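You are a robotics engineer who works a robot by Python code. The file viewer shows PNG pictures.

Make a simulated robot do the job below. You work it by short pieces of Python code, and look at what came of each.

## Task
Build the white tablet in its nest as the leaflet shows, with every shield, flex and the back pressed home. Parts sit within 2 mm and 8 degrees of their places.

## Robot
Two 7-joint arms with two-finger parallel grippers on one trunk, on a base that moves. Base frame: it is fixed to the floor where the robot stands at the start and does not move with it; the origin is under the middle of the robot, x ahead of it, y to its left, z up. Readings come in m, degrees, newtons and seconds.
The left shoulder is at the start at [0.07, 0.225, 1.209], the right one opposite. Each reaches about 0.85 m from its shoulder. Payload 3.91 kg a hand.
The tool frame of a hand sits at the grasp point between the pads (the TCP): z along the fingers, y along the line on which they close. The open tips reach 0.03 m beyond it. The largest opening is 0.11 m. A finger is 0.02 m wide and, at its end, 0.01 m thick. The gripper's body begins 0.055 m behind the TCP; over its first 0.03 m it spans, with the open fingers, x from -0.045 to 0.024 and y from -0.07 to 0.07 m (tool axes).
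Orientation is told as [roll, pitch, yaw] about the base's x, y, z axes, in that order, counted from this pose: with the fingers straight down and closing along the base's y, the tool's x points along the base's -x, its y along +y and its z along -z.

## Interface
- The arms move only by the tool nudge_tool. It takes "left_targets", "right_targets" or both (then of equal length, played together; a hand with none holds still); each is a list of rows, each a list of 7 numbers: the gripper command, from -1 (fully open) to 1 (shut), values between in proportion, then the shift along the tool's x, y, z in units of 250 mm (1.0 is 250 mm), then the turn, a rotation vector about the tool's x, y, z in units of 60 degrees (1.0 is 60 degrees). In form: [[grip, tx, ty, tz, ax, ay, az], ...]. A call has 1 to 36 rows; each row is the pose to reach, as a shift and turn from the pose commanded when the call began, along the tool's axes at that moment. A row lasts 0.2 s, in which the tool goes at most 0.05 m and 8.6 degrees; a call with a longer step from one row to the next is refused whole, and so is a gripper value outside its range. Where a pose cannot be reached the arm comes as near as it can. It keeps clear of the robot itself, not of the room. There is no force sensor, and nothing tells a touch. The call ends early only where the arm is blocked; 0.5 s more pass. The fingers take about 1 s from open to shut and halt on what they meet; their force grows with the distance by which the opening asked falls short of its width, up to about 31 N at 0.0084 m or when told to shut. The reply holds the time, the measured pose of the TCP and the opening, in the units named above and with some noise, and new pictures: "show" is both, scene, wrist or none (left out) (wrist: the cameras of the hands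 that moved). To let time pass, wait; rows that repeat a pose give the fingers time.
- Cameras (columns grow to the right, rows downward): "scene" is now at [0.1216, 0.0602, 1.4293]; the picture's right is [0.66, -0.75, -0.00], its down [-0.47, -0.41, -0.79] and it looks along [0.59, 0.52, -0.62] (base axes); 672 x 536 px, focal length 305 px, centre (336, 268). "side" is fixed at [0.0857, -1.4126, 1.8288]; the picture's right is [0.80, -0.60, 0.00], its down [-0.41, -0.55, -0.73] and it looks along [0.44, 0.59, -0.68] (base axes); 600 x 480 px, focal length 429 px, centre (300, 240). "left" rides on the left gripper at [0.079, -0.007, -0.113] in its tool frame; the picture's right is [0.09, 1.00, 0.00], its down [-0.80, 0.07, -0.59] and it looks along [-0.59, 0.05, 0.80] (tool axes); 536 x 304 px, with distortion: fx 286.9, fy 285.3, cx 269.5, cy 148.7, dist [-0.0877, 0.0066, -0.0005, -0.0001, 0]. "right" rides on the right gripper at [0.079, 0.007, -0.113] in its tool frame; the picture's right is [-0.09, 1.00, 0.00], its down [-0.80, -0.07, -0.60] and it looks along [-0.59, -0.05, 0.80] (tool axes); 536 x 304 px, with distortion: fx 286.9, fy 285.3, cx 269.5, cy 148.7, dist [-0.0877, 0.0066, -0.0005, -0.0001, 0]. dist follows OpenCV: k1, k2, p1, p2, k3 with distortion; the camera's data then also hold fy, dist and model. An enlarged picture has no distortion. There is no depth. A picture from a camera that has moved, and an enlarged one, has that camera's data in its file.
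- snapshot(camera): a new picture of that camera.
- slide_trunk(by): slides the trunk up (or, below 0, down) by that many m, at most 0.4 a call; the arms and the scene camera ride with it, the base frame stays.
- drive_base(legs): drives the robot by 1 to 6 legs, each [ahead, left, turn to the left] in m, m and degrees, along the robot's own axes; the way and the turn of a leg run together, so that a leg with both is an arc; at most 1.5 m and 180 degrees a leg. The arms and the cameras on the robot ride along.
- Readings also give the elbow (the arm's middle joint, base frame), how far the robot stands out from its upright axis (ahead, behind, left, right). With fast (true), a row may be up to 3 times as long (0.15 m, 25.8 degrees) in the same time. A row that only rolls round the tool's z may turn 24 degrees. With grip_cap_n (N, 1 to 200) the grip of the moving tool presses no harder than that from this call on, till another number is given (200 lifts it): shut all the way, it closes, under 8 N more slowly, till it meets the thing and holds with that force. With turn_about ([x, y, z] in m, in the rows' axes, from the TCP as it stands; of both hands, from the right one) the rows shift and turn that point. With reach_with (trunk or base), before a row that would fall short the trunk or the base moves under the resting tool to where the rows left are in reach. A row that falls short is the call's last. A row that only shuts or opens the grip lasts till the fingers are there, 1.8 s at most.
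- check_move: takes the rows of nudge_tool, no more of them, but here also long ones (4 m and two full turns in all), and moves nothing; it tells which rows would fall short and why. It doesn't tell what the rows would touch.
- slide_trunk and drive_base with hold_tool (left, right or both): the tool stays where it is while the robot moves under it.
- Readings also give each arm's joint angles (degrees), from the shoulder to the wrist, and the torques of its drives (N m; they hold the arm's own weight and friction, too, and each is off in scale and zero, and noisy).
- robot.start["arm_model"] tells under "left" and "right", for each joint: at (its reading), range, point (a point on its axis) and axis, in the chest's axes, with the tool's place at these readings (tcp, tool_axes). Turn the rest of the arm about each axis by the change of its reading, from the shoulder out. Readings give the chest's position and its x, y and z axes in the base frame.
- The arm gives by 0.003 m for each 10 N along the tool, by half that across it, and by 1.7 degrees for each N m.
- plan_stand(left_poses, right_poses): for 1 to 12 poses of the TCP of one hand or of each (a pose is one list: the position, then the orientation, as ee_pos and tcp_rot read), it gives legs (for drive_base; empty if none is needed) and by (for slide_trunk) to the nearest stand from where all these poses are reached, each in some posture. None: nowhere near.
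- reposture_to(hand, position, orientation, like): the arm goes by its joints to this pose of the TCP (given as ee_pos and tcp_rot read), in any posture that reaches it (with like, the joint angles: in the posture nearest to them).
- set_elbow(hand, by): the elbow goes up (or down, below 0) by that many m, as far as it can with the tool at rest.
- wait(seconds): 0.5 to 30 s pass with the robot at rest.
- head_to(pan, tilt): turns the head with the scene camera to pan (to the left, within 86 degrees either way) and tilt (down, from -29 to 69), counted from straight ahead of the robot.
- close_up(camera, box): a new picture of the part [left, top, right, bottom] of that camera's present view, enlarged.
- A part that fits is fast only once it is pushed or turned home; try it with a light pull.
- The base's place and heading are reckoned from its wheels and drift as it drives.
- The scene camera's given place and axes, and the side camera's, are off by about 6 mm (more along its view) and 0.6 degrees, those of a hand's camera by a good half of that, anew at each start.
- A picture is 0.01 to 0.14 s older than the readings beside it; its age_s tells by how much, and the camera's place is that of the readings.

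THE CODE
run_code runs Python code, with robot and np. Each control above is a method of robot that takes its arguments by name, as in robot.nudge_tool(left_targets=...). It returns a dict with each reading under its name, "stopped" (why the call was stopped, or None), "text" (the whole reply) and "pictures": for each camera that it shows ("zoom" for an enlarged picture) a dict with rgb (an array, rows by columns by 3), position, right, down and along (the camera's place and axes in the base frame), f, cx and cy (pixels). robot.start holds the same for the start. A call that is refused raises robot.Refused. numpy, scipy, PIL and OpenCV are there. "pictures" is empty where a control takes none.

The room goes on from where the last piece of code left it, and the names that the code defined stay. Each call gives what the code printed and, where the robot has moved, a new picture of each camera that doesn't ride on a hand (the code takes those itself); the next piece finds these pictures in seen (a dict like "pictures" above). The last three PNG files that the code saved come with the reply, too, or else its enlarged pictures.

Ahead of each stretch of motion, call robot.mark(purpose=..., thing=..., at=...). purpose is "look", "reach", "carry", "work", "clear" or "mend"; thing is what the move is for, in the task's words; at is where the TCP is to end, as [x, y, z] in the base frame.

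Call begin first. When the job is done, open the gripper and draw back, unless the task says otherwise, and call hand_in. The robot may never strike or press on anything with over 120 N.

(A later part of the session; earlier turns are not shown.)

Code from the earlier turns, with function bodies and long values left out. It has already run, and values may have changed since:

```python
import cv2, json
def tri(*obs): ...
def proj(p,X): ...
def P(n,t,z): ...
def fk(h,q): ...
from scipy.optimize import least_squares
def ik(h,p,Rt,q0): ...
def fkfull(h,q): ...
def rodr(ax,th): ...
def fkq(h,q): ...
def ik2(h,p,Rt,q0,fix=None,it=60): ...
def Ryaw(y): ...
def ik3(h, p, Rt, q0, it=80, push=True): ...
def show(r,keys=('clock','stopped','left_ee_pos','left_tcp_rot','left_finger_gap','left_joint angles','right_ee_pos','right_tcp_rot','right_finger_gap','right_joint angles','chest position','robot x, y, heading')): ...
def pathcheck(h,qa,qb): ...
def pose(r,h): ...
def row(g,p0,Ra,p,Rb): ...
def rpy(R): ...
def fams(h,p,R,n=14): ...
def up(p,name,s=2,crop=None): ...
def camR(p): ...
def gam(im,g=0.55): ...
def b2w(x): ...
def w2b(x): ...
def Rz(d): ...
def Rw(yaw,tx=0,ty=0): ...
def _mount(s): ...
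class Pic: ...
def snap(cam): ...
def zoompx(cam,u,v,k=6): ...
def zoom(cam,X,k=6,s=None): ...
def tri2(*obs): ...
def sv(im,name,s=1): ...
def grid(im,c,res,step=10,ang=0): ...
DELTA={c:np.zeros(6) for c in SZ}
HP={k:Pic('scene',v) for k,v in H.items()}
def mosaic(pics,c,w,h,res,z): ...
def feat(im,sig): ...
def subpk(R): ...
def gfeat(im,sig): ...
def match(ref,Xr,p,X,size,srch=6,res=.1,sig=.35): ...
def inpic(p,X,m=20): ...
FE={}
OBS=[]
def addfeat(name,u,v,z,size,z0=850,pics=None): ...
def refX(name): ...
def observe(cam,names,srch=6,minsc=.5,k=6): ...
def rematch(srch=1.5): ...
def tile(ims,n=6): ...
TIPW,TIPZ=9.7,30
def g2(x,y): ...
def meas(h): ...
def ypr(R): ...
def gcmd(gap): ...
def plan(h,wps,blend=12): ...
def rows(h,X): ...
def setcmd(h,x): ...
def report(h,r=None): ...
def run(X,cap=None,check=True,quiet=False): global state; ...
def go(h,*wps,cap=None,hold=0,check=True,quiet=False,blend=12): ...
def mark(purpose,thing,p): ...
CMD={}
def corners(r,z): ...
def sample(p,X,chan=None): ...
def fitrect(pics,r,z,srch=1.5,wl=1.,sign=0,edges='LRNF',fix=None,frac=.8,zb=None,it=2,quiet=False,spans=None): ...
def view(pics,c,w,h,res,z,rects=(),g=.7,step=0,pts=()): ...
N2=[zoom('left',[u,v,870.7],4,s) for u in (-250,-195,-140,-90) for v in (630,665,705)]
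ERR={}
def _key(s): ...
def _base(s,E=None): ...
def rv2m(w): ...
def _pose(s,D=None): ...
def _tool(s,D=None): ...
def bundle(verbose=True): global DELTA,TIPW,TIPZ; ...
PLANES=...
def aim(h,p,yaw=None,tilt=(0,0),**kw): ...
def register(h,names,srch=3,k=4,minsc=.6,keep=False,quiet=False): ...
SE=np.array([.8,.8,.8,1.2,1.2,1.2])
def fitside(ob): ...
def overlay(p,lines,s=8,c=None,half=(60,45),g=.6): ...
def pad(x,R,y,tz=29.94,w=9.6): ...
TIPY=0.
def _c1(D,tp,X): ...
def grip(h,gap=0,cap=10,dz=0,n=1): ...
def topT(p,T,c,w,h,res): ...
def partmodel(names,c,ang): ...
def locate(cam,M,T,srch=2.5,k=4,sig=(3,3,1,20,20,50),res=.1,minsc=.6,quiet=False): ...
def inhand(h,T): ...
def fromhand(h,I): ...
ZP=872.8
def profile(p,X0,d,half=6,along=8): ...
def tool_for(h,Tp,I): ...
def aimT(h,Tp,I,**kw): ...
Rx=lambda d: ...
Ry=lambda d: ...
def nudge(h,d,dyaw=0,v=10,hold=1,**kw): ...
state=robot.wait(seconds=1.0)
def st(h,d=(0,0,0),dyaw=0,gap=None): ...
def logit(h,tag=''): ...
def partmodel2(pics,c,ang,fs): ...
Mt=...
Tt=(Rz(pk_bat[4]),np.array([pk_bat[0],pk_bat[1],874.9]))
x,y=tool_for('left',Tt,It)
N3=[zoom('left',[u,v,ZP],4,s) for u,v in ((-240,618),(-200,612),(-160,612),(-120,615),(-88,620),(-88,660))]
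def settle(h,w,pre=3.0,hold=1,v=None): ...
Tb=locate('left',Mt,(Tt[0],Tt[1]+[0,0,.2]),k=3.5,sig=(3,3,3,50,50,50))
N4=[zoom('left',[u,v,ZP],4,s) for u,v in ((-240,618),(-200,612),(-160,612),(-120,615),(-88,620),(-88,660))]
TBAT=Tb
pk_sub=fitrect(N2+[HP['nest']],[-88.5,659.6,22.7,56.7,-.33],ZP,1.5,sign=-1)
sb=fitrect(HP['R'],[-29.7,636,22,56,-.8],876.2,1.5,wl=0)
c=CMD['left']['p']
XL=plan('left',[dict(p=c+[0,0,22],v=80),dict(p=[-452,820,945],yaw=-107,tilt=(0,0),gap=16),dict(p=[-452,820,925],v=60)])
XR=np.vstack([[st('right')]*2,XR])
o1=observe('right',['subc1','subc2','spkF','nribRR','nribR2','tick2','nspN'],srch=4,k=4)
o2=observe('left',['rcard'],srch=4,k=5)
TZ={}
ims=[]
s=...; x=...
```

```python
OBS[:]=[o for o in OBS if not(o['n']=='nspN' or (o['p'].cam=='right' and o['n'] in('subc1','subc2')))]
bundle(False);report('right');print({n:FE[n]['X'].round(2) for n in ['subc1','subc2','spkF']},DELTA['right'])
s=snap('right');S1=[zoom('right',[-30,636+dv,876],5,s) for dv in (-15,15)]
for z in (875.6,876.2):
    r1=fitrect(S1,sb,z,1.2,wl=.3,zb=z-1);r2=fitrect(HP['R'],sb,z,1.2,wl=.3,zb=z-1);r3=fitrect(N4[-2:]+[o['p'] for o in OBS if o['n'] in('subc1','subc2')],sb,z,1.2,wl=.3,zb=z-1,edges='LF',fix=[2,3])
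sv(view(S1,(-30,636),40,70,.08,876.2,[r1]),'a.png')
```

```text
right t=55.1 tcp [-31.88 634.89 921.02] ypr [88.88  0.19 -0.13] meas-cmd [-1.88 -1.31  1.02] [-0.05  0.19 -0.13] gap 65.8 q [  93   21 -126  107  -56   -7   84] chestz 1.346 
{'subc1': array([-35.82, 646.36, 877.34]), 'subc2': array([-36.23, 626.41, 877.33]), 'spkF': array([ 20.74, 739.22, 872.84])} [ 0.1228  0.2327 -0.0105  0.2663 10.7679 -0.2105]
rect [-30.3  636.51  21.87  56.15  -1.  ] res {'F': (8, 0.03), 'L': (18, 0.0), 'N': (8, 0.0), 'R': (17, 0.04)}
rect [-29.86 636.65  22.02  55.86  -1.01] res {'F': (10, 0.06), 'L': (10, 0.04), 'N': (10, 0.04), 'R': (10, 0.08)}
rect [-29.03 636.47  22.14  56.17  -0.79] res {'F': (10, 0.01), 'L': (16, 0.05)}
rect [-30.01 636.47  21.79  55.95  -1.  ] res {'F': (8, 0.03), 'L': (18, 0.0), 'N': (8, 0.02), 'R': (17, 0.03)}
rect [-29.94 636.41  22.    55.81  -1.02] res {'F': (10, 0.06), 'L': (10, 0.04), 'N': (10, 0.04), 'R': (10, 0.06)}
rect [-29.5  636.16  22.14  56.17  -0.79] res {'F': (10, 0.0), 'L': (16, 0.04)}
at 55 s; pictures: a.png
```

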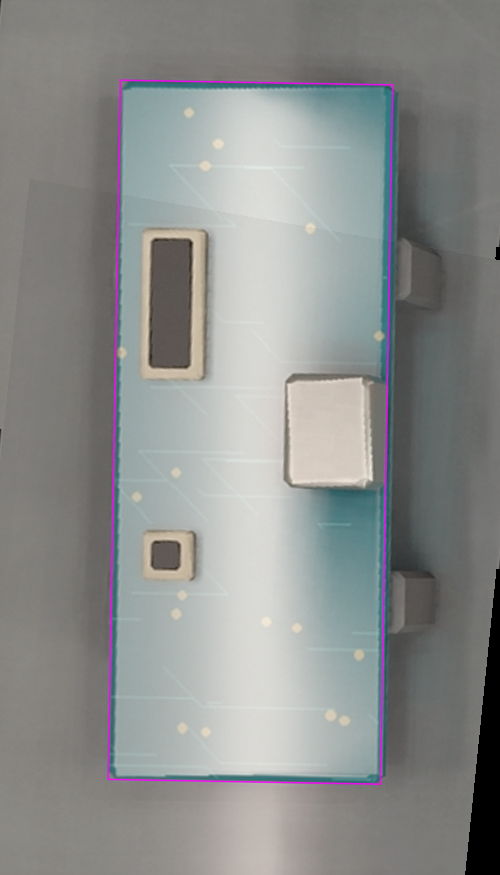

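```python
sb=np.array([-29.97,636.45,22,56,-1.0])
settle('right',aim('right',[sb[0],sb[1],905.0],89.0,gap=62),pre=5)
RF=['nribR2','nribR','tick2','spkF','backNL','subc1','subc2']
register('right',['nribR2','tick2','spkF','subc1','subc2'],minsc=.7);report('right');logit('right')
s=snap('right');S2=[zoom('right',[-30,636+dv,876],5,s) for dv in (-15,15)]
r1=fitrect(S2,sb,876.2,1.2,wl=.3,zb=875.2);sv(view(S2,(-30,636),50,80,.1,876.2,[r1]),'a.png')
```

```text
reg [-0.56  1.18  0.24  0.51  0.36 -0.85] sd [0.07 0.07 0.13] {'tick2': 0.22, 'spkF': 0.04, 'subc1': 0.04, 'subc2': 0.76}
right t=56.1 tcp [-29.31 636.81 905.47] ypr [88.89 -0.03  0.17] meas-cmd [-1.22 -0.94  1.49] [-0.16  0.16  0.04] gap 62.0 q [  91   20 -127  104  -54   -8   82] chestz 1.346 
  true-cmd [-1.22 -0.94  1.49] ee-true [ 0.66 -0.61  0.33] cam-true [ 0.56 -1.18 -0.24] head [-121.8  377.4 1535. ] tq [14.12, -0.27, 6.01, 0.69, 0.04, -0.16, 0.0] [90.8, 20.5, -126.6, 104.2, -54.5, -7.9, 82.1]
rect [-30.07 636.35  21.74  56.    -1.04] res {'F': (10, 0.03), 'L': (16, 0.0), 'N': (5, 0.01), 'R': (16, 0.01)}
at 56 s; pictures: scene, side, a.png
```

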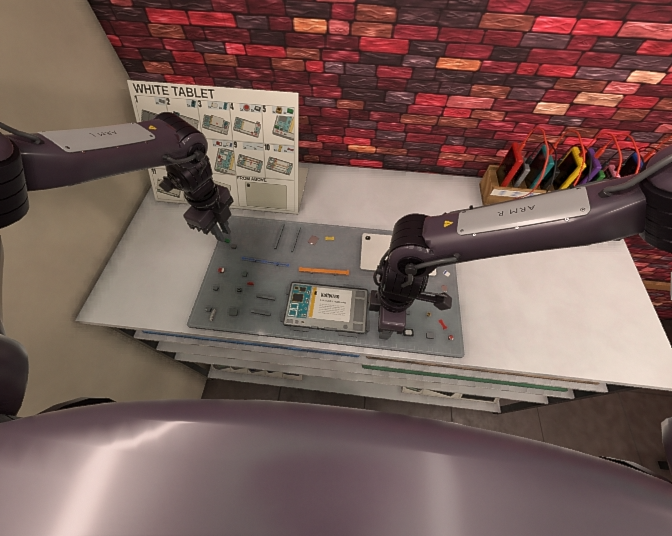

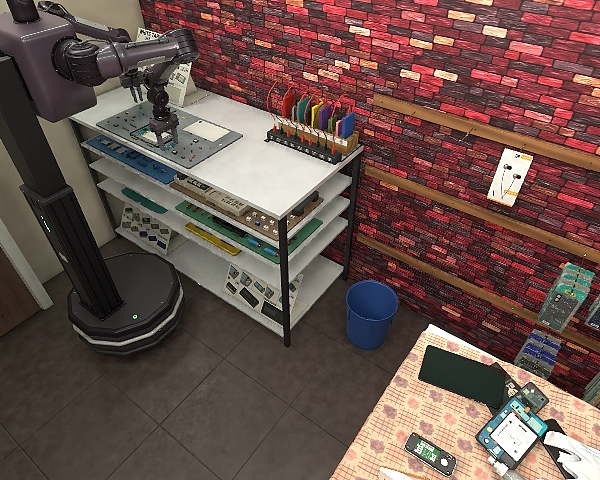

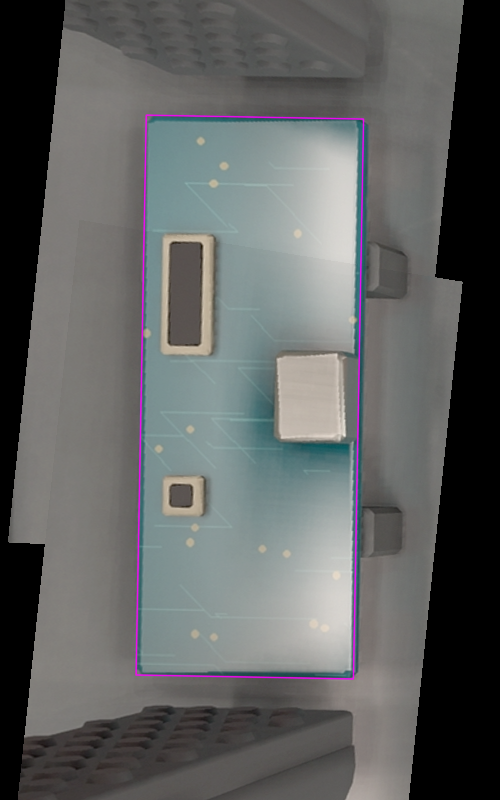

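```python
sb=np.r_[r1[0]+.08,r1[1],22,56,r1[4]]
Ms=partmodel2(S2,[sb[0],sb[1],876.2],sb[4],[(-6,10,1.15,(7,14)),(-6,-10,1.15,(7,7)),(-8,24,0,(9,10)),(-8,-23,0,(9,8)),(7,0,2.8,(10,12))])
grip('right',0,10,dz=-.6)
Tb=locate('right',Ms,Ms['T'],k=5);Is=inhand('right',Tb);print(Is[1])
assert abs(state['right_finger_gap']*1000-55.5)<1.5 and Is[1][2]<29.7
Tt=(Rz(-.31),np.array([pk_sub[0],pk_sub[1],872.3]));x,y=tool_for('right',Tt,Is);print(x,y)
mark('carry','sub-board',x)
c=CMD['right']['p']
go('right',dict(p=c+[0,0,12],v=60),dict(p=x+[1.5,1.1,15],yaw=y[0],tilt=y[1:],v=120),dict(p=x+[1.5,1.1,5],v=40),hold=1)
sv(gam(snap('right').rgb,.9),'a.png',2)
```

```text
right t=57.3 tcp [-31.09 636.49 904.47] ypr [88.83 -0.2   0.22] meas-cmd [-3.   -1.27  1.1 ] [-0.22 -0.01  0.09] gap 55.4 q [  89   21 -125  103  -56   -9   81] chestz 1.351 
part at [-32.39 636.72 873.99] zyx [-1.41  1.2   2.09] {'f0': 0.06, 'f1': 0.36, 'f2': 0.02, 'f3': 0.42, 'f4': 0.03}
[-1.4181 -0.3078 30.4731]
Traceback (most recent call last):
  File "code77", line 6, in <module>
    assert abs(state['right_finger_gap']*1000-55.5)<1.5 and Is[1][2]<29.7
           ^^^^^^^^^^^^^^^^^^^^^^^^^^^^^^^^^^^^^^^^^^^^^^^^^^^^^^^^^^^^^^
AssertionError
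at 57 s; pictures: scene, side, 827_zoom.png, 828_zoom.png, 829_zoom.png
```

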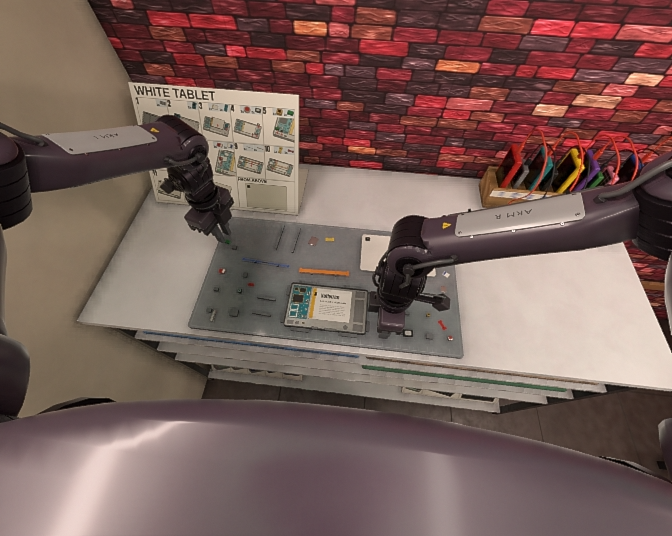

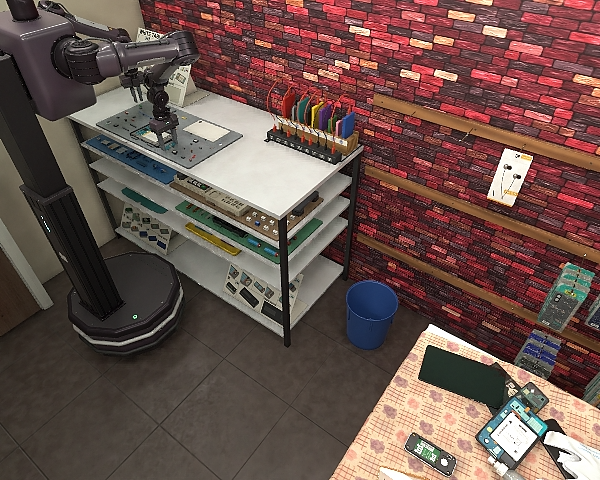

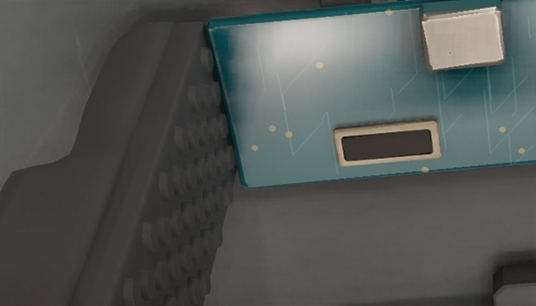

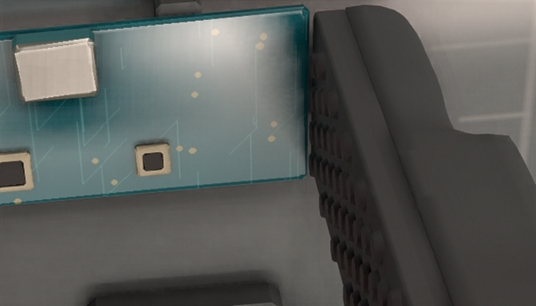

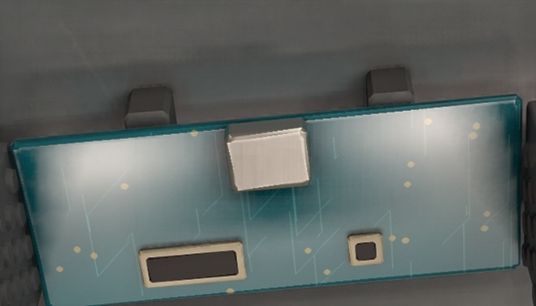

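```python
register('right',['nribR2','tick2','spkF','backNL'],minsc=.7);report('right')
s=snap('right');S3=[zoom('right',[-30,636+dv,876],5,s) for dv in (-15,15)]
r1=fitrect(S3,sb,876.2,1.0,wl=.3,zb=875.2);sv(view(S3,(-30,636),50,80,.08,876.2,[r1]),'a.png')
Ms=partmodel2(S2,[sb[0],sb[1],876.2],sb[4],[(-6,10,1.15,(7,14)),(-6,-10,1.15,(6,6)),(-4,21.5,0,(7,8)),(7,0,2.8,(10,12))])
Tb=locate('right',Ms,Ms['T'],k=5,sig=(3,3,.5,5,5,50));print(inhand('right',Tb)[1])
```

```text
reg [ 0.97  0.52  0.29  0.26 -0.13  0.47] sd [0.07 0.09 0.11] {'tick2': 0.01, 'spkF': 0.01}
right t=57.3 tcp [-30.12 637.01 904.77] ypr [88.86 -0.18  0.23] meas-cmd [-2.03 -0.75  1.39] [-0.19  0.    0.1 ] gap 55.4 q [  89   21 -125  103  -56   -9   81] chestz 1.351 
rect [-30.4  637.1   21.84  56.08  -0.32] res {'F': (10, 0.01), 'L': (16, 0.02), 'N': (10, 0.02), 'R': (15, 0.02)}
part at [-30.14 636.98 876.55] zyx [-0.43  0.07  0.35] {'f0': 0.01, 'f1': 0.02, 'f2': 0.04, 'f3': 0.07}
[-0.1292 -0.0581 28.2147]
at 57 s; pictures: a.png
```

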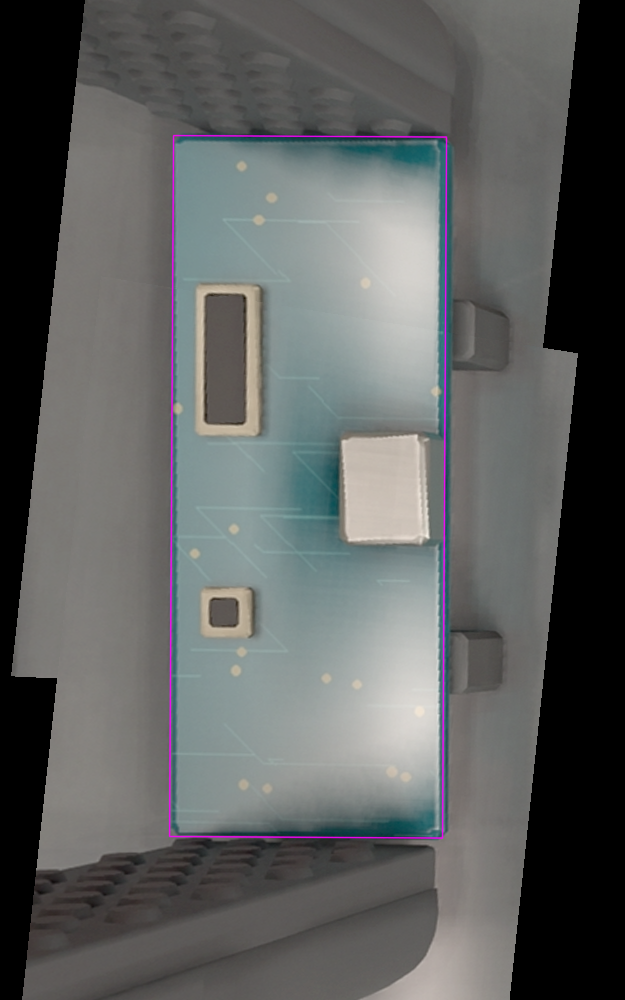

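```python
Tb=(Rz(-.36),np.array([-30.3,637.05,876.25]));Is=inhand('right',Tb);print(Is[1])
Tt=(Rz(-.31),np.array([pk_sub[0],pk_sub[1],874.5]));x,y=tool_for('right',Tt,Is);print(x,y)
mark('carry','sub-board',x)
c=CMD['right']['p'];o=np.array([1.8,1.0,-1.3])
go('right',dict(p=c+[0,0,11],v=60),dict(p=x+o+[0,0,14],yaw=y[0]+.15,tilt=y[1:],v=120),dict(p=x+o+[0,0,4],v=40),hold=1)
sv(gam(snap('right').rgb,.9),'a.png',2)
```

```text
[-0.2951 -0.1293 28.5146]
[-88.733  659.6091 903.0159] [88.9065 -0.1816  0.228 ]
right t=58.7 tcp [-88.12 658.97 904.98] ypr [88.85 -0.17  0.29] meas-cmd [-1.19 -1.64 -0.73] [-0.21  0.01  0.06] gap 55.3 q [  86   11 -121   93  -59   -5   82] chestz 1.351
at 59 s; pictures: scene, side, a.png
```

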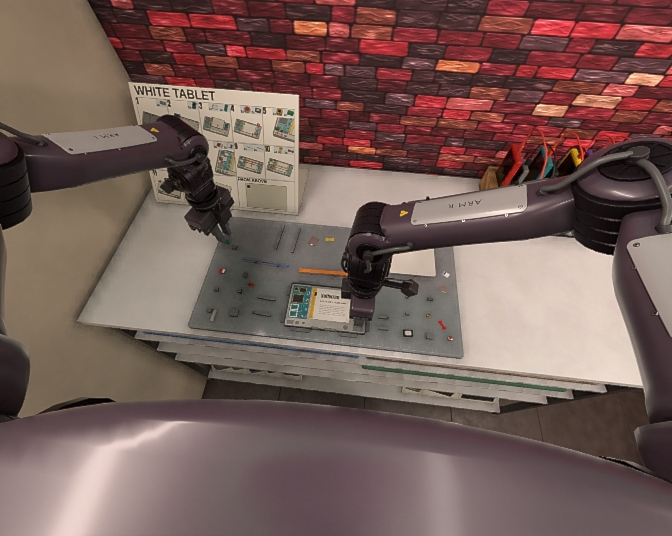

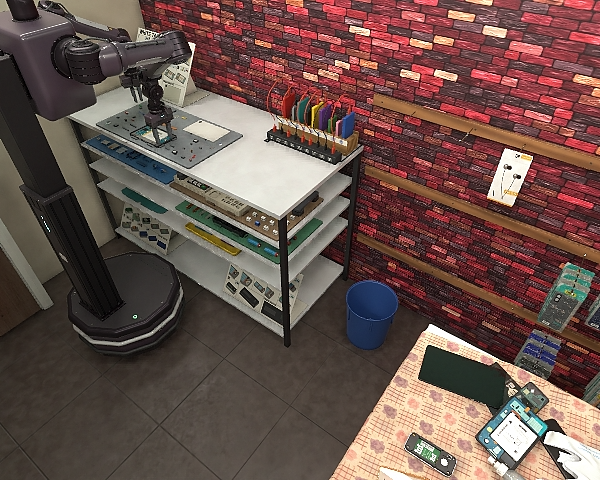

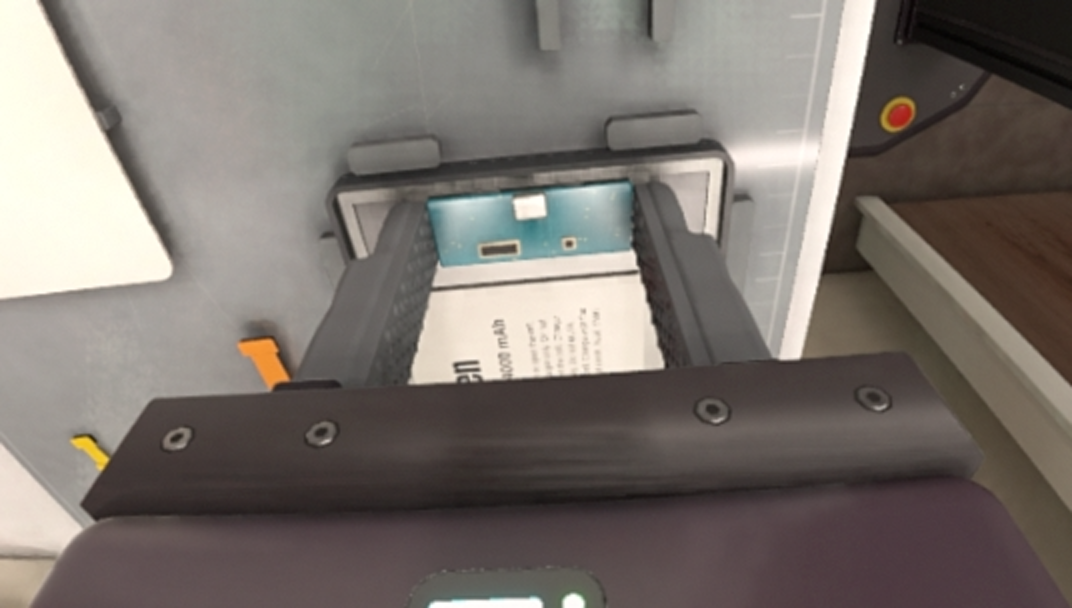

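```python
lib8=r'''
LM={}
def lm_from_fe(n):
    f=FE[n];LM[n]=dict(ref=f['ref'],Tr=(np.eye(3),np.zeros(3)),x=refX(n),T=(np.eye(3),f['X']-refX(n)),size=f['size'])
def lm_part(pref,M,T):
    for f in M['F']: LM[pref+f['n']]=dict(ref=f['ref'],Tr=M['T'],x=f['x'],T=T,size=f['size'])
def lm_new(n,p,X,size):
    LM[n]=dict(ref=p,Tr=(np.eye(3),np.zeros(3)),x=np.array(X,float),T=(np.eye(3),np.zeros(3)),size=size)
def lmX(n): f=LM[n];return f['T'][0]@f['x']+f['T'][1]
def occluded(h,s,X,size):
    """does the gripper hide the patch?"""
    x,R=s.tool();o=R.T@(s.pose()[1]-x);g=state[h+'_finger_gap']*500;w,hh=size if hasattr(size,'__len__') else (size,size)
    for du,dv in ((0,0),(-.4,-.4),(.4,-.4),(.4,.4),(-.4,.4)):
        Y=R.T@(X+[du*w,dv*hh,0]-x);P=o+np.linspace(0,1,120)[:,None]*(Y-o)
        th=np.where(P[:,2]>8,10.5,17)
        if ((np.abs(P[:,0])<10.5)&(np.abs(P[:,1])>g-.5)&(np.abs(P[:,1])<g+th)&(P[:,2]<30)&(P[:,2]>-60)).any(): return True
        if ((P[:,0]<22)&(P[:,0]>-45)&(np.abs(P[:,1])<72)&(P[:,2]<-54)&(P[:,2]>-90)).any(): return True
    return False
def lmmatch(f,p,srch,res=.1):
    w,h=f['size'] if hasattr(f['size'],'__len__') else (f['size'],)*2
    if 'tmpl' not in f: f['tmpl']=gfeat(topT(f['ref'],f['Tr'],f['x'],w,h,res),.35/res)
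    B=gfeat(topT(p,f['T'],f['x'],w+2*srch,h+2*srch,res),.35/res)
    C=cv2.matchTemplate(B,f['tmpl'],cv2.TM_CCOEFF_NORMED);i,j,sc=subpk(C)
    y=f['x']+[(j-(C.shape[1]-1)/2)*res,-(i-(C.shape[0]-1)/2)*res,0];return p.proj(f['T'][0]@y+f['T'][1])[0],sc
def reg(h,skip=(),srch=3,minsc=.65,nmax=12,quiet=False):
    s=snap(h);key=_key(s);ERR.pop(key,None);ob=[];x,R=s.tool()
    cand=[n for n in LM if not any(n.startswith(k) for k in skip) and inpic(s,lmX(n),12) and not occluded(h,s,lmX(n),LM[n]['size'])]
    cand.sort(key=lambda n:np.linalg.norm(lmX(n)-x))
    for n in cand[:nmax+6]:
        if len(ob)>=nmax: break
        X=lmX(n);sz_=np.max(LM[n]['size'])+2*srch;k=float(np.clip(.8*np.linalg.norm(X-s.tg)/sz_,2.5,5))
        p=zoom(h,X,k,s);px,sc=lmmatch(LM[n],p,srch)
        if sc>minsc: ob.append(dict(n=n,p=p,px=px,X=X))
    if not ob: print('NO LANDMARKS',cand);return s
    def res(e):
        D=dict(DELTA);D['E']={key:e}
        return np.concatenate([(o['p'].proj(o['X'],D)[0]-o['px'])/o['p'].f*np.linalg.norm(o['X']-o['p'].tg)/.08 for o in ob]+[e/SE])
    for it in range(2):
        so=least_squares(res,ERR.get(key,np.zeros(6)),loss='cauchy' if it else 'soft_l1',f_scale=1.5);ERR[key]=so.x
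        if it==0:
            for o in ob:
                px,sc=lmmatch(LM[o['n']],o['p'],1.5)
                if sc>.5:o['px']=px
    r=res(so.x)[:-6].reshape(-1,2)*.08;sd=np.sqrt(np.diag(np.linalg.inv(so.jac.T@so.jac)))
    if not quiet: print('reg',so.x.round(2),'sd',sd[:3].round(2),{o['n']:round(float(np.linalg.norm(e)),2) for o,e in zip(ob,r)})
    return s
'''
exec(lib8)
for n in ['nribR','nribR2','nribF','nribN','ngreen','nsq','nconn','oflexL','oflexR','coaxR','yflex','shL','rcard','camring','spkF','bcard','tick1','tick2','bump']: lm_from_fe(n)
for n in ['nribR','nribR2','nribF','nribN']: LM.pop(n)   # the battery changed their look
ZM=868.12
for u in (-440,-400,-350,-300,-200,-155,-110,-60,40,80,115):
    p=min(HP.values(),key=lambda p:np.abs((p.proj([u,585,ZM])[0]-[336,268])/[672,536]).max());lm_new(f'tk{u}',p,[u,584.5-(u+6)*.0055,ZM],(26,14))
lm_part('bat',Mt,TBAT)
for n in ['mchipS','mconn1','mconn2','mconn4','mslots','mchipL']: lm_from_fe(n)
reg('right');report('right');logit('right')
Tb=locate('right',Ms,fromhand('right',Is),k=5,sig=(3,3,.3,5,5,50));print('err',Tb[1]-Tt[1],inhand('right',Tb)[1])
s=snap('right');S3=[zoom('right',Tb[1]+[0,dv,0],5,s) for dv in (-15,15)];z=fromhand('right',Is)[1][2]
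r1=fitrect(S3,np.r_[Tb[1][:2],22,56,-.3],z,1.0,wl=.3,zb=z-1);sv(view(S3,Tb[1],50,80,.1,z,[r1,(pk_sub,ZP)]),'a.png')
```

```text
reg [ 0.23  0.54  0.7   0.44  0.03 -0.12] sd [0.07 0.09 0.09] {'batf3': 0.08, 'tk-110': 0.09, 'tk-60': 0.02, 'oflexR': 0.03}
right t=58.7 tcp [-87.89 659.5  905.68] ypr [88.84 -0.14  0.29] meas-cmd [-0.96 -1.1  -0.04] [-0.21  0.04  0.06] gap 55.3 q [  86   11 -121   93  -59   -5   82] chestz 1.351 
  true-cmd [-0.96 -1.1  -0.04] ee-true [ 0.39  0.43 -1.48] cam-true [-0.23 -0.54 -0.7 ] head [-122.08  377.5  1539.8 ] tq [14.74, -0.24, 6.57, 0.49, 0.03, -0.16, 0.04] [86.3, 11.0, -120.9, 92.6, -58.9, -5.1, 82.4]
part at [-87.93 659.49 877.36] zyx [-0.51  0.01  0.44] {'f0': 0.01, 'f1': 0.01, 'f2': 0.05, 'f3': 0.07}
err [ 0.9831 -0.1605  2.8589] [-0.1821 -0.0571 28.3212]
rect [-88.11 659.59  21.73  56.07  -0.31] res {'F': (10, 0.02), 'L': (16, 0.02), 'N': (9, 0.03), 'R': (12, 0.01)}
at 59 s; pictures: a.png
```

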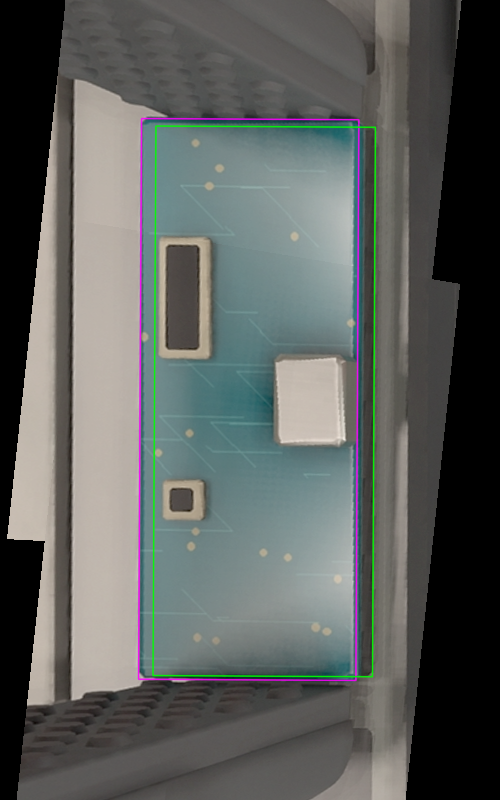

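```python
def step(h,d,dyaw=0,dtilt=(0,0),hold=1):
    x=st(h,d,dyaw);x[4:6]+=dtilt;return run({h:np.array([x]*(1+hold))},check=False,quiet=True)
step('right',(-.6,.1,-2.9))
reg('right');report('right');logit('right')
def chk_sub():
    s=snap('right');T=fromhand('right',Is);S3=[zoom('right',T[1]+[0,dv,0],5,s) for dv in (-15,15)];z=T[1][2]
    r1=fitrect(S3,np.r_[T[1][:2],22,56,-.3],z,1.0,wl=.3,zb=z-1);print('err',r1[:2]+[.12,0]-pk_sub[:2],z);sv(view(S3,T[1],50,80,.1,z,[r1,(pk_sub,ZP)]),'a.png')
chk_sub()
```

```text
reg [0.13 1.21 0.78 0.81 0.16 0.24] sd [0.07 0.1  0.1 ] {'batf3': 0.1, 'tk-110': 0.11, 'tk-60': 0.02, 'oflexR': 0.03}
right t=59.2 tcp [-89.07 659.52 903.19] ypr [88.83 -0.09  0.33] meas-cmd [-1.54 -1.19  0.38] [-0.23  0.09  0.1 ] gap 55.3 q [  86   11 -121   92  -59   -5   82] chestz 1.351 
  true-cmd [-1.54 -1.19  0.38] ee-true [ 0.82 -0.29  0.21] cam-true [-0.13 -1.21 -0.78] head [-122.34  377.37 1539.8 ] tq [14.46, -0.3, 6.21, 0.57, 0.1, -0.16, -0.01] [86.0, 10.7, -121.0, 92.2, -58.7, -5.3, 82.3]
rect [-89.27 659.66  21.72  56.05  -0.31] res {'F': (10, 0.02), 'L': (16, 0.02), 'N': (10, 0.05), 'R': (12, 0.02)}
err [-0.2345  0.0054] 874.6753331518494
at 59 s; pictures: scene, side, a.png
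```

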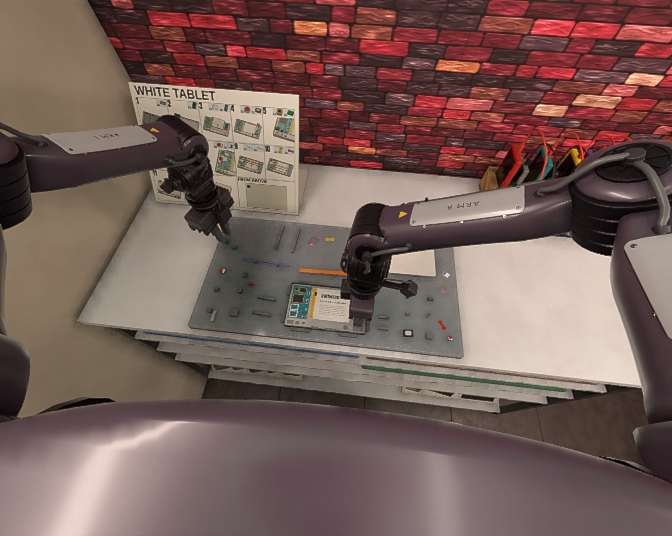

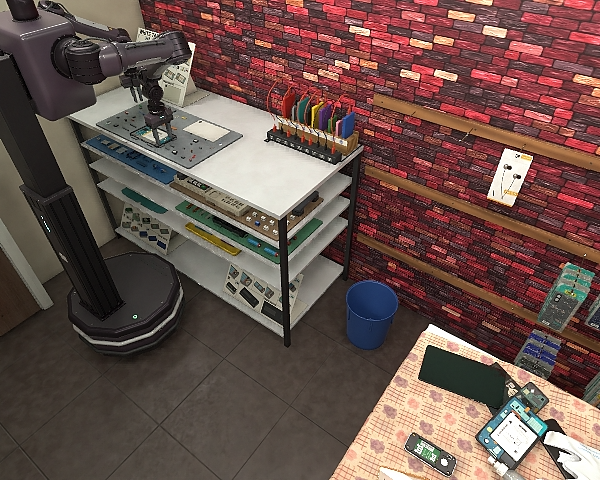

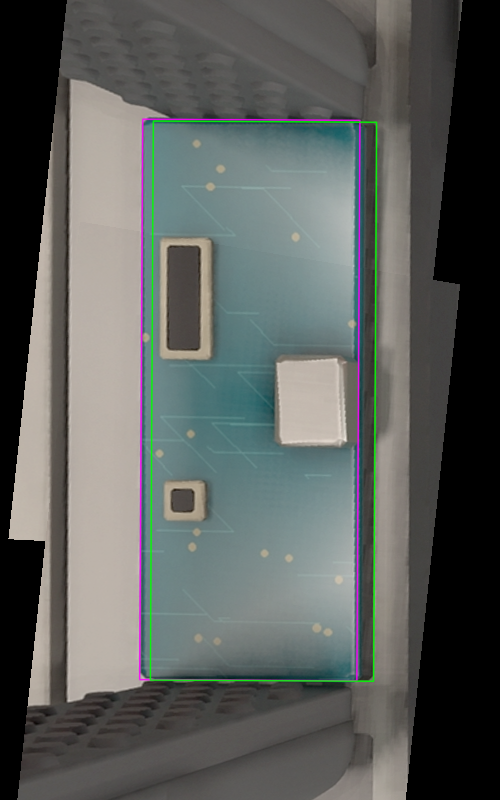

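```python
def release(h,gap,thing):
    mark('clear',thing,meas(h)[0]);return run({h:np.array([st(h,gap=gap)])},check=False,quiet=True)
release('right',60.5,'sub-board')
reg('right');report('right');logit('right')
T0=(Rz(-.3),np.array([pk_sub[0],pk_sub[1],872.3]))
Tb=locate('right',Ms,T0,k=5,sig=(3,3,2,50,50,50));print('err',Tb[1]-T0[1])
s=snap('right');S3=[zoom('right',T0[1]+[0,dv,0],5,s) for dv in (-15,15)]
r1=fitrect(S3,np.r_[T0[1][:2],22,56,-.3],872.3,1.0,wl=.3);sv(view(S3,T0[1],50,80,.08,872.3,[(pk_sub,ZP)]),'a.png')
```

```text
reg [-0.13  0.25  1.88  0.79  0.43  2.65] sd [0.07 0.13 0.11] {'batf3': 0.14, 'tk-60': 0.05, 'oflexR': 0.02}
right t=59.9 tcp [-88.92 658.53 903.19] ypr [89.35 -0.08  0.32] meas-cmd [-1.38 -2.18  0.37] [0.3  0.1  0.09] gap 60.3 q [  86   11 -121   92  -59   -5   82] chestz 1.351 
  true-cmd [-1.38 -2.18  0.37] ee-true [ 0.26 -0.53 -0.09] cam-true [ 0.13 -0.25 -1.88] head [-122.36  376.96 1539.9 ] tq [13.87, -0.53, 6.06, -0.03, -0.05, 0.03, -0.01] [86.0, 10.7, -121.1, 92.4, -58.6, -5.4, 81.9]
part at [-88.93 659.66 872.06] zyx [-0.01  0.34  0.06] {'f0': 0.0, 'f1': 0.0, 'f2': 0.0, 'f3': 0.0}
err [-0.0203  0.0131 -0.2445]
rect [-89.28 659.58  22.69  56.04  -0.2 ] res {'F': (10, 0.03), 'L': (16, 0.01), 'N': (10, 0.04), 'R': (16, 0.02)}
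at 60 s; pictures: scene, side, a.png
```

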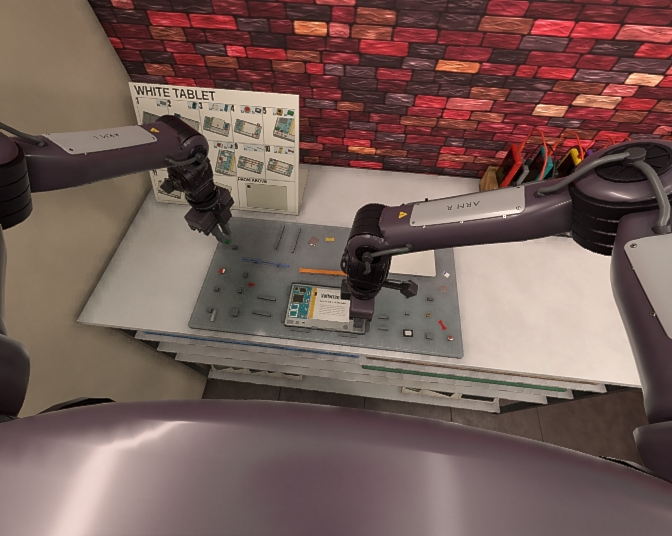

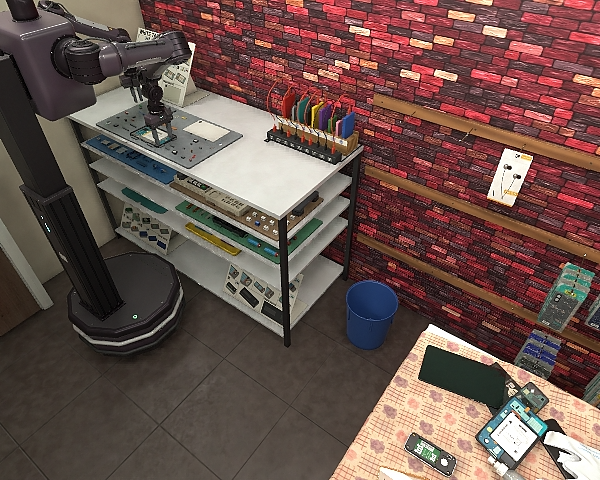

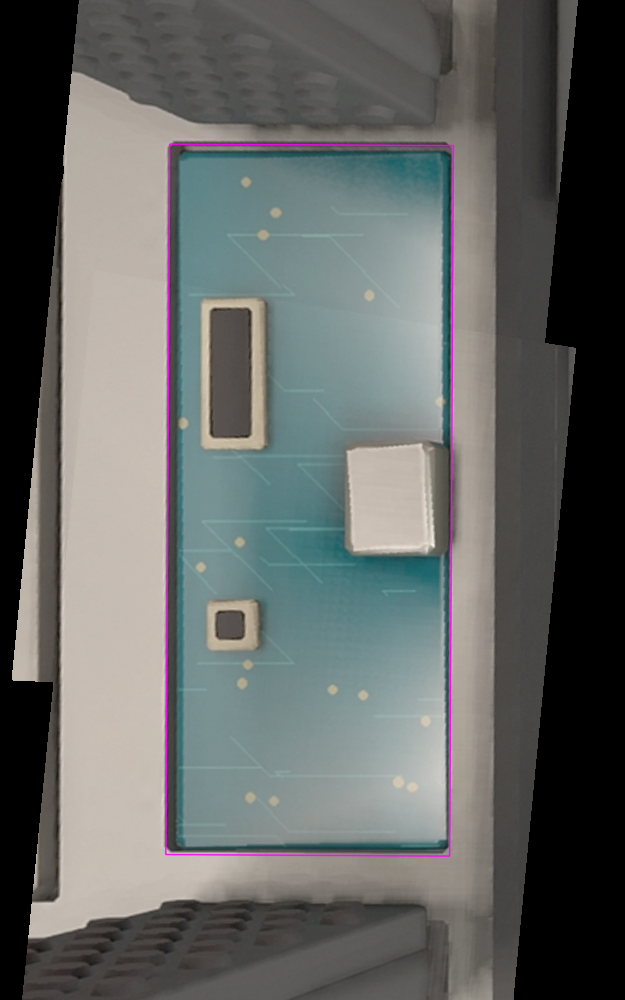

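```python
TSUB=(Rz(-.1),np.array([-88.95,659.62,872.25]));lm_part('sub',Ms,Tb)
OFF={'left':np.array([-1.0,-1.4,.3]),'right':np.array([-1.5,-1.3,.6])}
def travel(h,p,yaw,gap=None,tilt=(0,0),zs=922,go_=True,vend=50,**kw):
    c=CMD[h];p=np.array(p,float)-OFF[h];d=np.linalg.norm(p[:2]-c['p'][:2]);g=c['gap'] if gap is None else gap
    w=[dict(p=np.r_[c['p'][:2],max(c['p'][2]+2,zs-4)],v=70)] if c['p'][2]<zs-5 else []
    top=max(zs,p[2]+6)
    if d>120: w.append(dict(p=np.r_[(c['p'][:2]+p[:2])/2,top+10],yaw=(c['yaw']+yaw)/2,tilt=(c['tilt']+tilt)/2,gap=g))
    w+=[dict(p=np.r_[p[:2],top],yaw=yaw,tilt=tilt,gap=g),dict(p=p,v=vend)]
    X=plan(h,w);X=np.vstack([X,X[-1:]])
    return run({h:X},**kw) if go_ else X
def upd(h,a=.5):
    OFF[h]=(1-a)*OFF[h]+a*(meas(h)[0]-CMD[h]['p'])
g=fitrect(HP['back'],[20.7,739.2,14.3,10.3,9],872.7,1.5,sign=1,frac=.55)
spF=np.r_[g[:2],22,16,g[4]]
mark('reach','speaker',[g[0],g[1],901])
travel('right',[g[0],g[1],910],90+g[4],24)
reg('right');report('right');upd('right')
s=snap('right');P1=zoom('right',[g[0],g[1],872],6,s)
g=fitrect(P1,g,872.7,1.,sign=1,frac=.55);r1=fitrect(P1,np.r_[g[:2],22,16,g[4]],872.5,1.,sign=-1,zb=ZM,frac=.7)
sv(view(P1,g[:2],40,30,.04,872.7,[g,r1]),'a.png')
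```

```text
rect [ 20.76 739.4   14.1   10.09   7.66] res {'F': (10, 0.02), 'L': (10, 0.1), 'N': (10, 0.02), 'R': (10, 0.1)}
right t=62.1 tcp [ 21.2  740.33 909.35] ypr [97.75  0.01 -0.04] meas-cmd [-1.06 -0.37 -0.05] [ 0.08  0.01 -0.04] gap 33.2 q [  91   22 -128   86  -53    3   57] chestz 1.353 
reg [0. 0. 0. 0. 0. 0.] sd [0.8 0.8 0.8] {'tk40': 0.85, 'tick2': 0.89}
right t=62.1 tcp [ 21.37 740.2  909.6 ] ypr [97.76 -0.03 -0.  ] meas-cmd [-0.89 -0.49  0.2 ] [ 0.1  -0.03 -0.  ] gap 33.2 q [  91   22 -128   86  -53    3   57] chestz 1.353 
rect [ 20.77 739.16  13.    10.29  12.48] res {'F': (9, 0.1), 'L': (8, 0.07), 'N': (8, 0.09), 'R': (8, 0.09)}
rect [ 20.8  739.36  21.29  14.55  10.88] res {'F': (5, 0.11), 'L': (8, 0.07), 'N': (6, 0.07), 'R': (7, 0.16)}
at 62 s; pictures: scene, side, a.png
```

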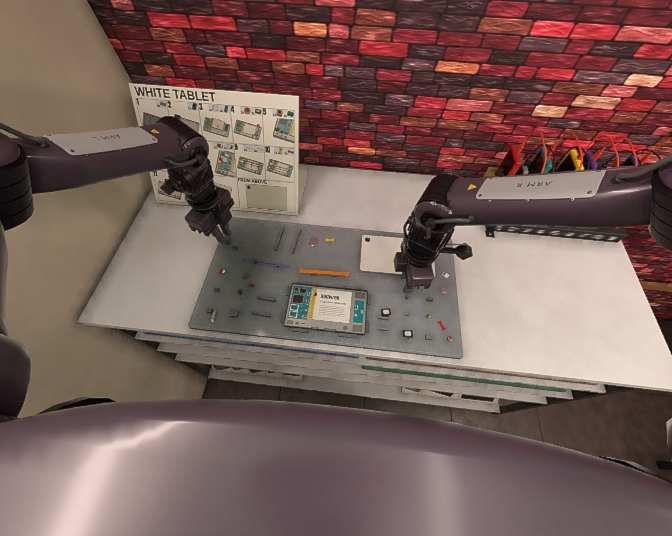

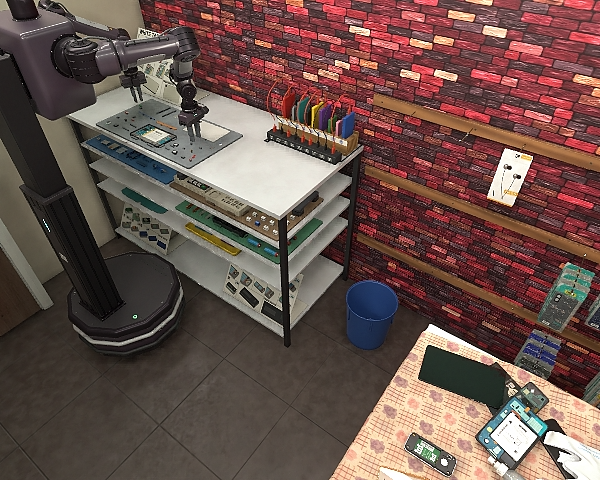

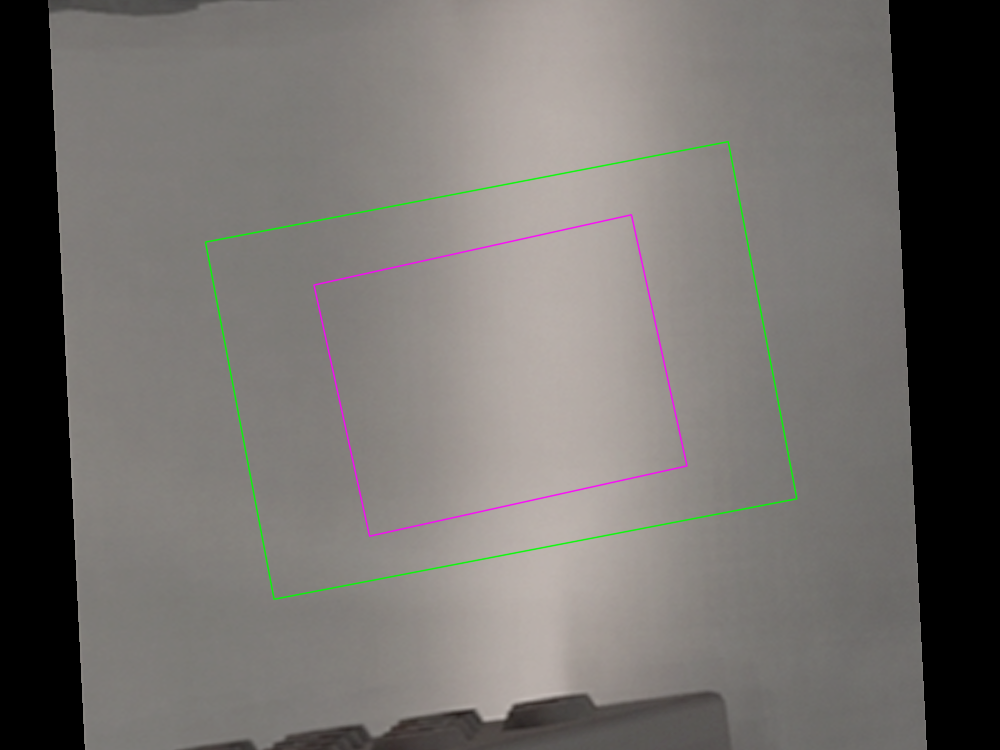

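```python
print(state['text'])
sv(snap('right'),'a.png',2)
hz=zoompx('scene',405,305);sv(hz,'b.png',2)
sv(zoom('side',[0,700,880]),'c.png',2)
```

```text
clock: 62.1
left_ee_pos: [0.6389, 0.6822, 0.9236]
left_tcp_rot: [0.0, -0.4, -89.4]
left_finger_gap: 0.0162
left_joint angles: [86.5, 38.4, -120.3, 62.4, -59.1, 12.0, 10.8]
left_joint torques: [17.0, 0.44, 4.01, -1.57, -0.23, -0.05, 0.01]
left_elbow: [0.3832, 0.6607, 1.3274]
right_ee_pos: [0.7114, 0.2082, 0.91]
right_tcp_rot: [0.1, 0.1, 115.5]
right_finger_gap: 0.0332
right_joint angles: [91.2, 22.4, -127.6, 85.9, -53.0, 3.3, 56.6]
right_joint torques: [16.52, -0.53, 6.24, -0.9, -0.1, 0.01, -0.02]
right_elbow: [0.6398, -0.0152, 1.3465]
right joints allow a turn about the tool's z of: [130.0, -240.0]
trunk travel left (down, up): [-0.846, 0.094]
robot x, y, heading: [0.2056, 0.1834, 18.0]
stands out: [0.628, 0.265, 0.474, 0.404]
chest position: [0.2095, 0.1864, 1.3532]
chest axes: [[0.9515, 0.3076, -0.0049], [-0.3076, 0.9515, -0.0007], [0.0045, 0.0022, 1.0]]
head pan, tilt: [6.0, 60.1]
at 62 s; pictures: a.png, b.png, c.png
```

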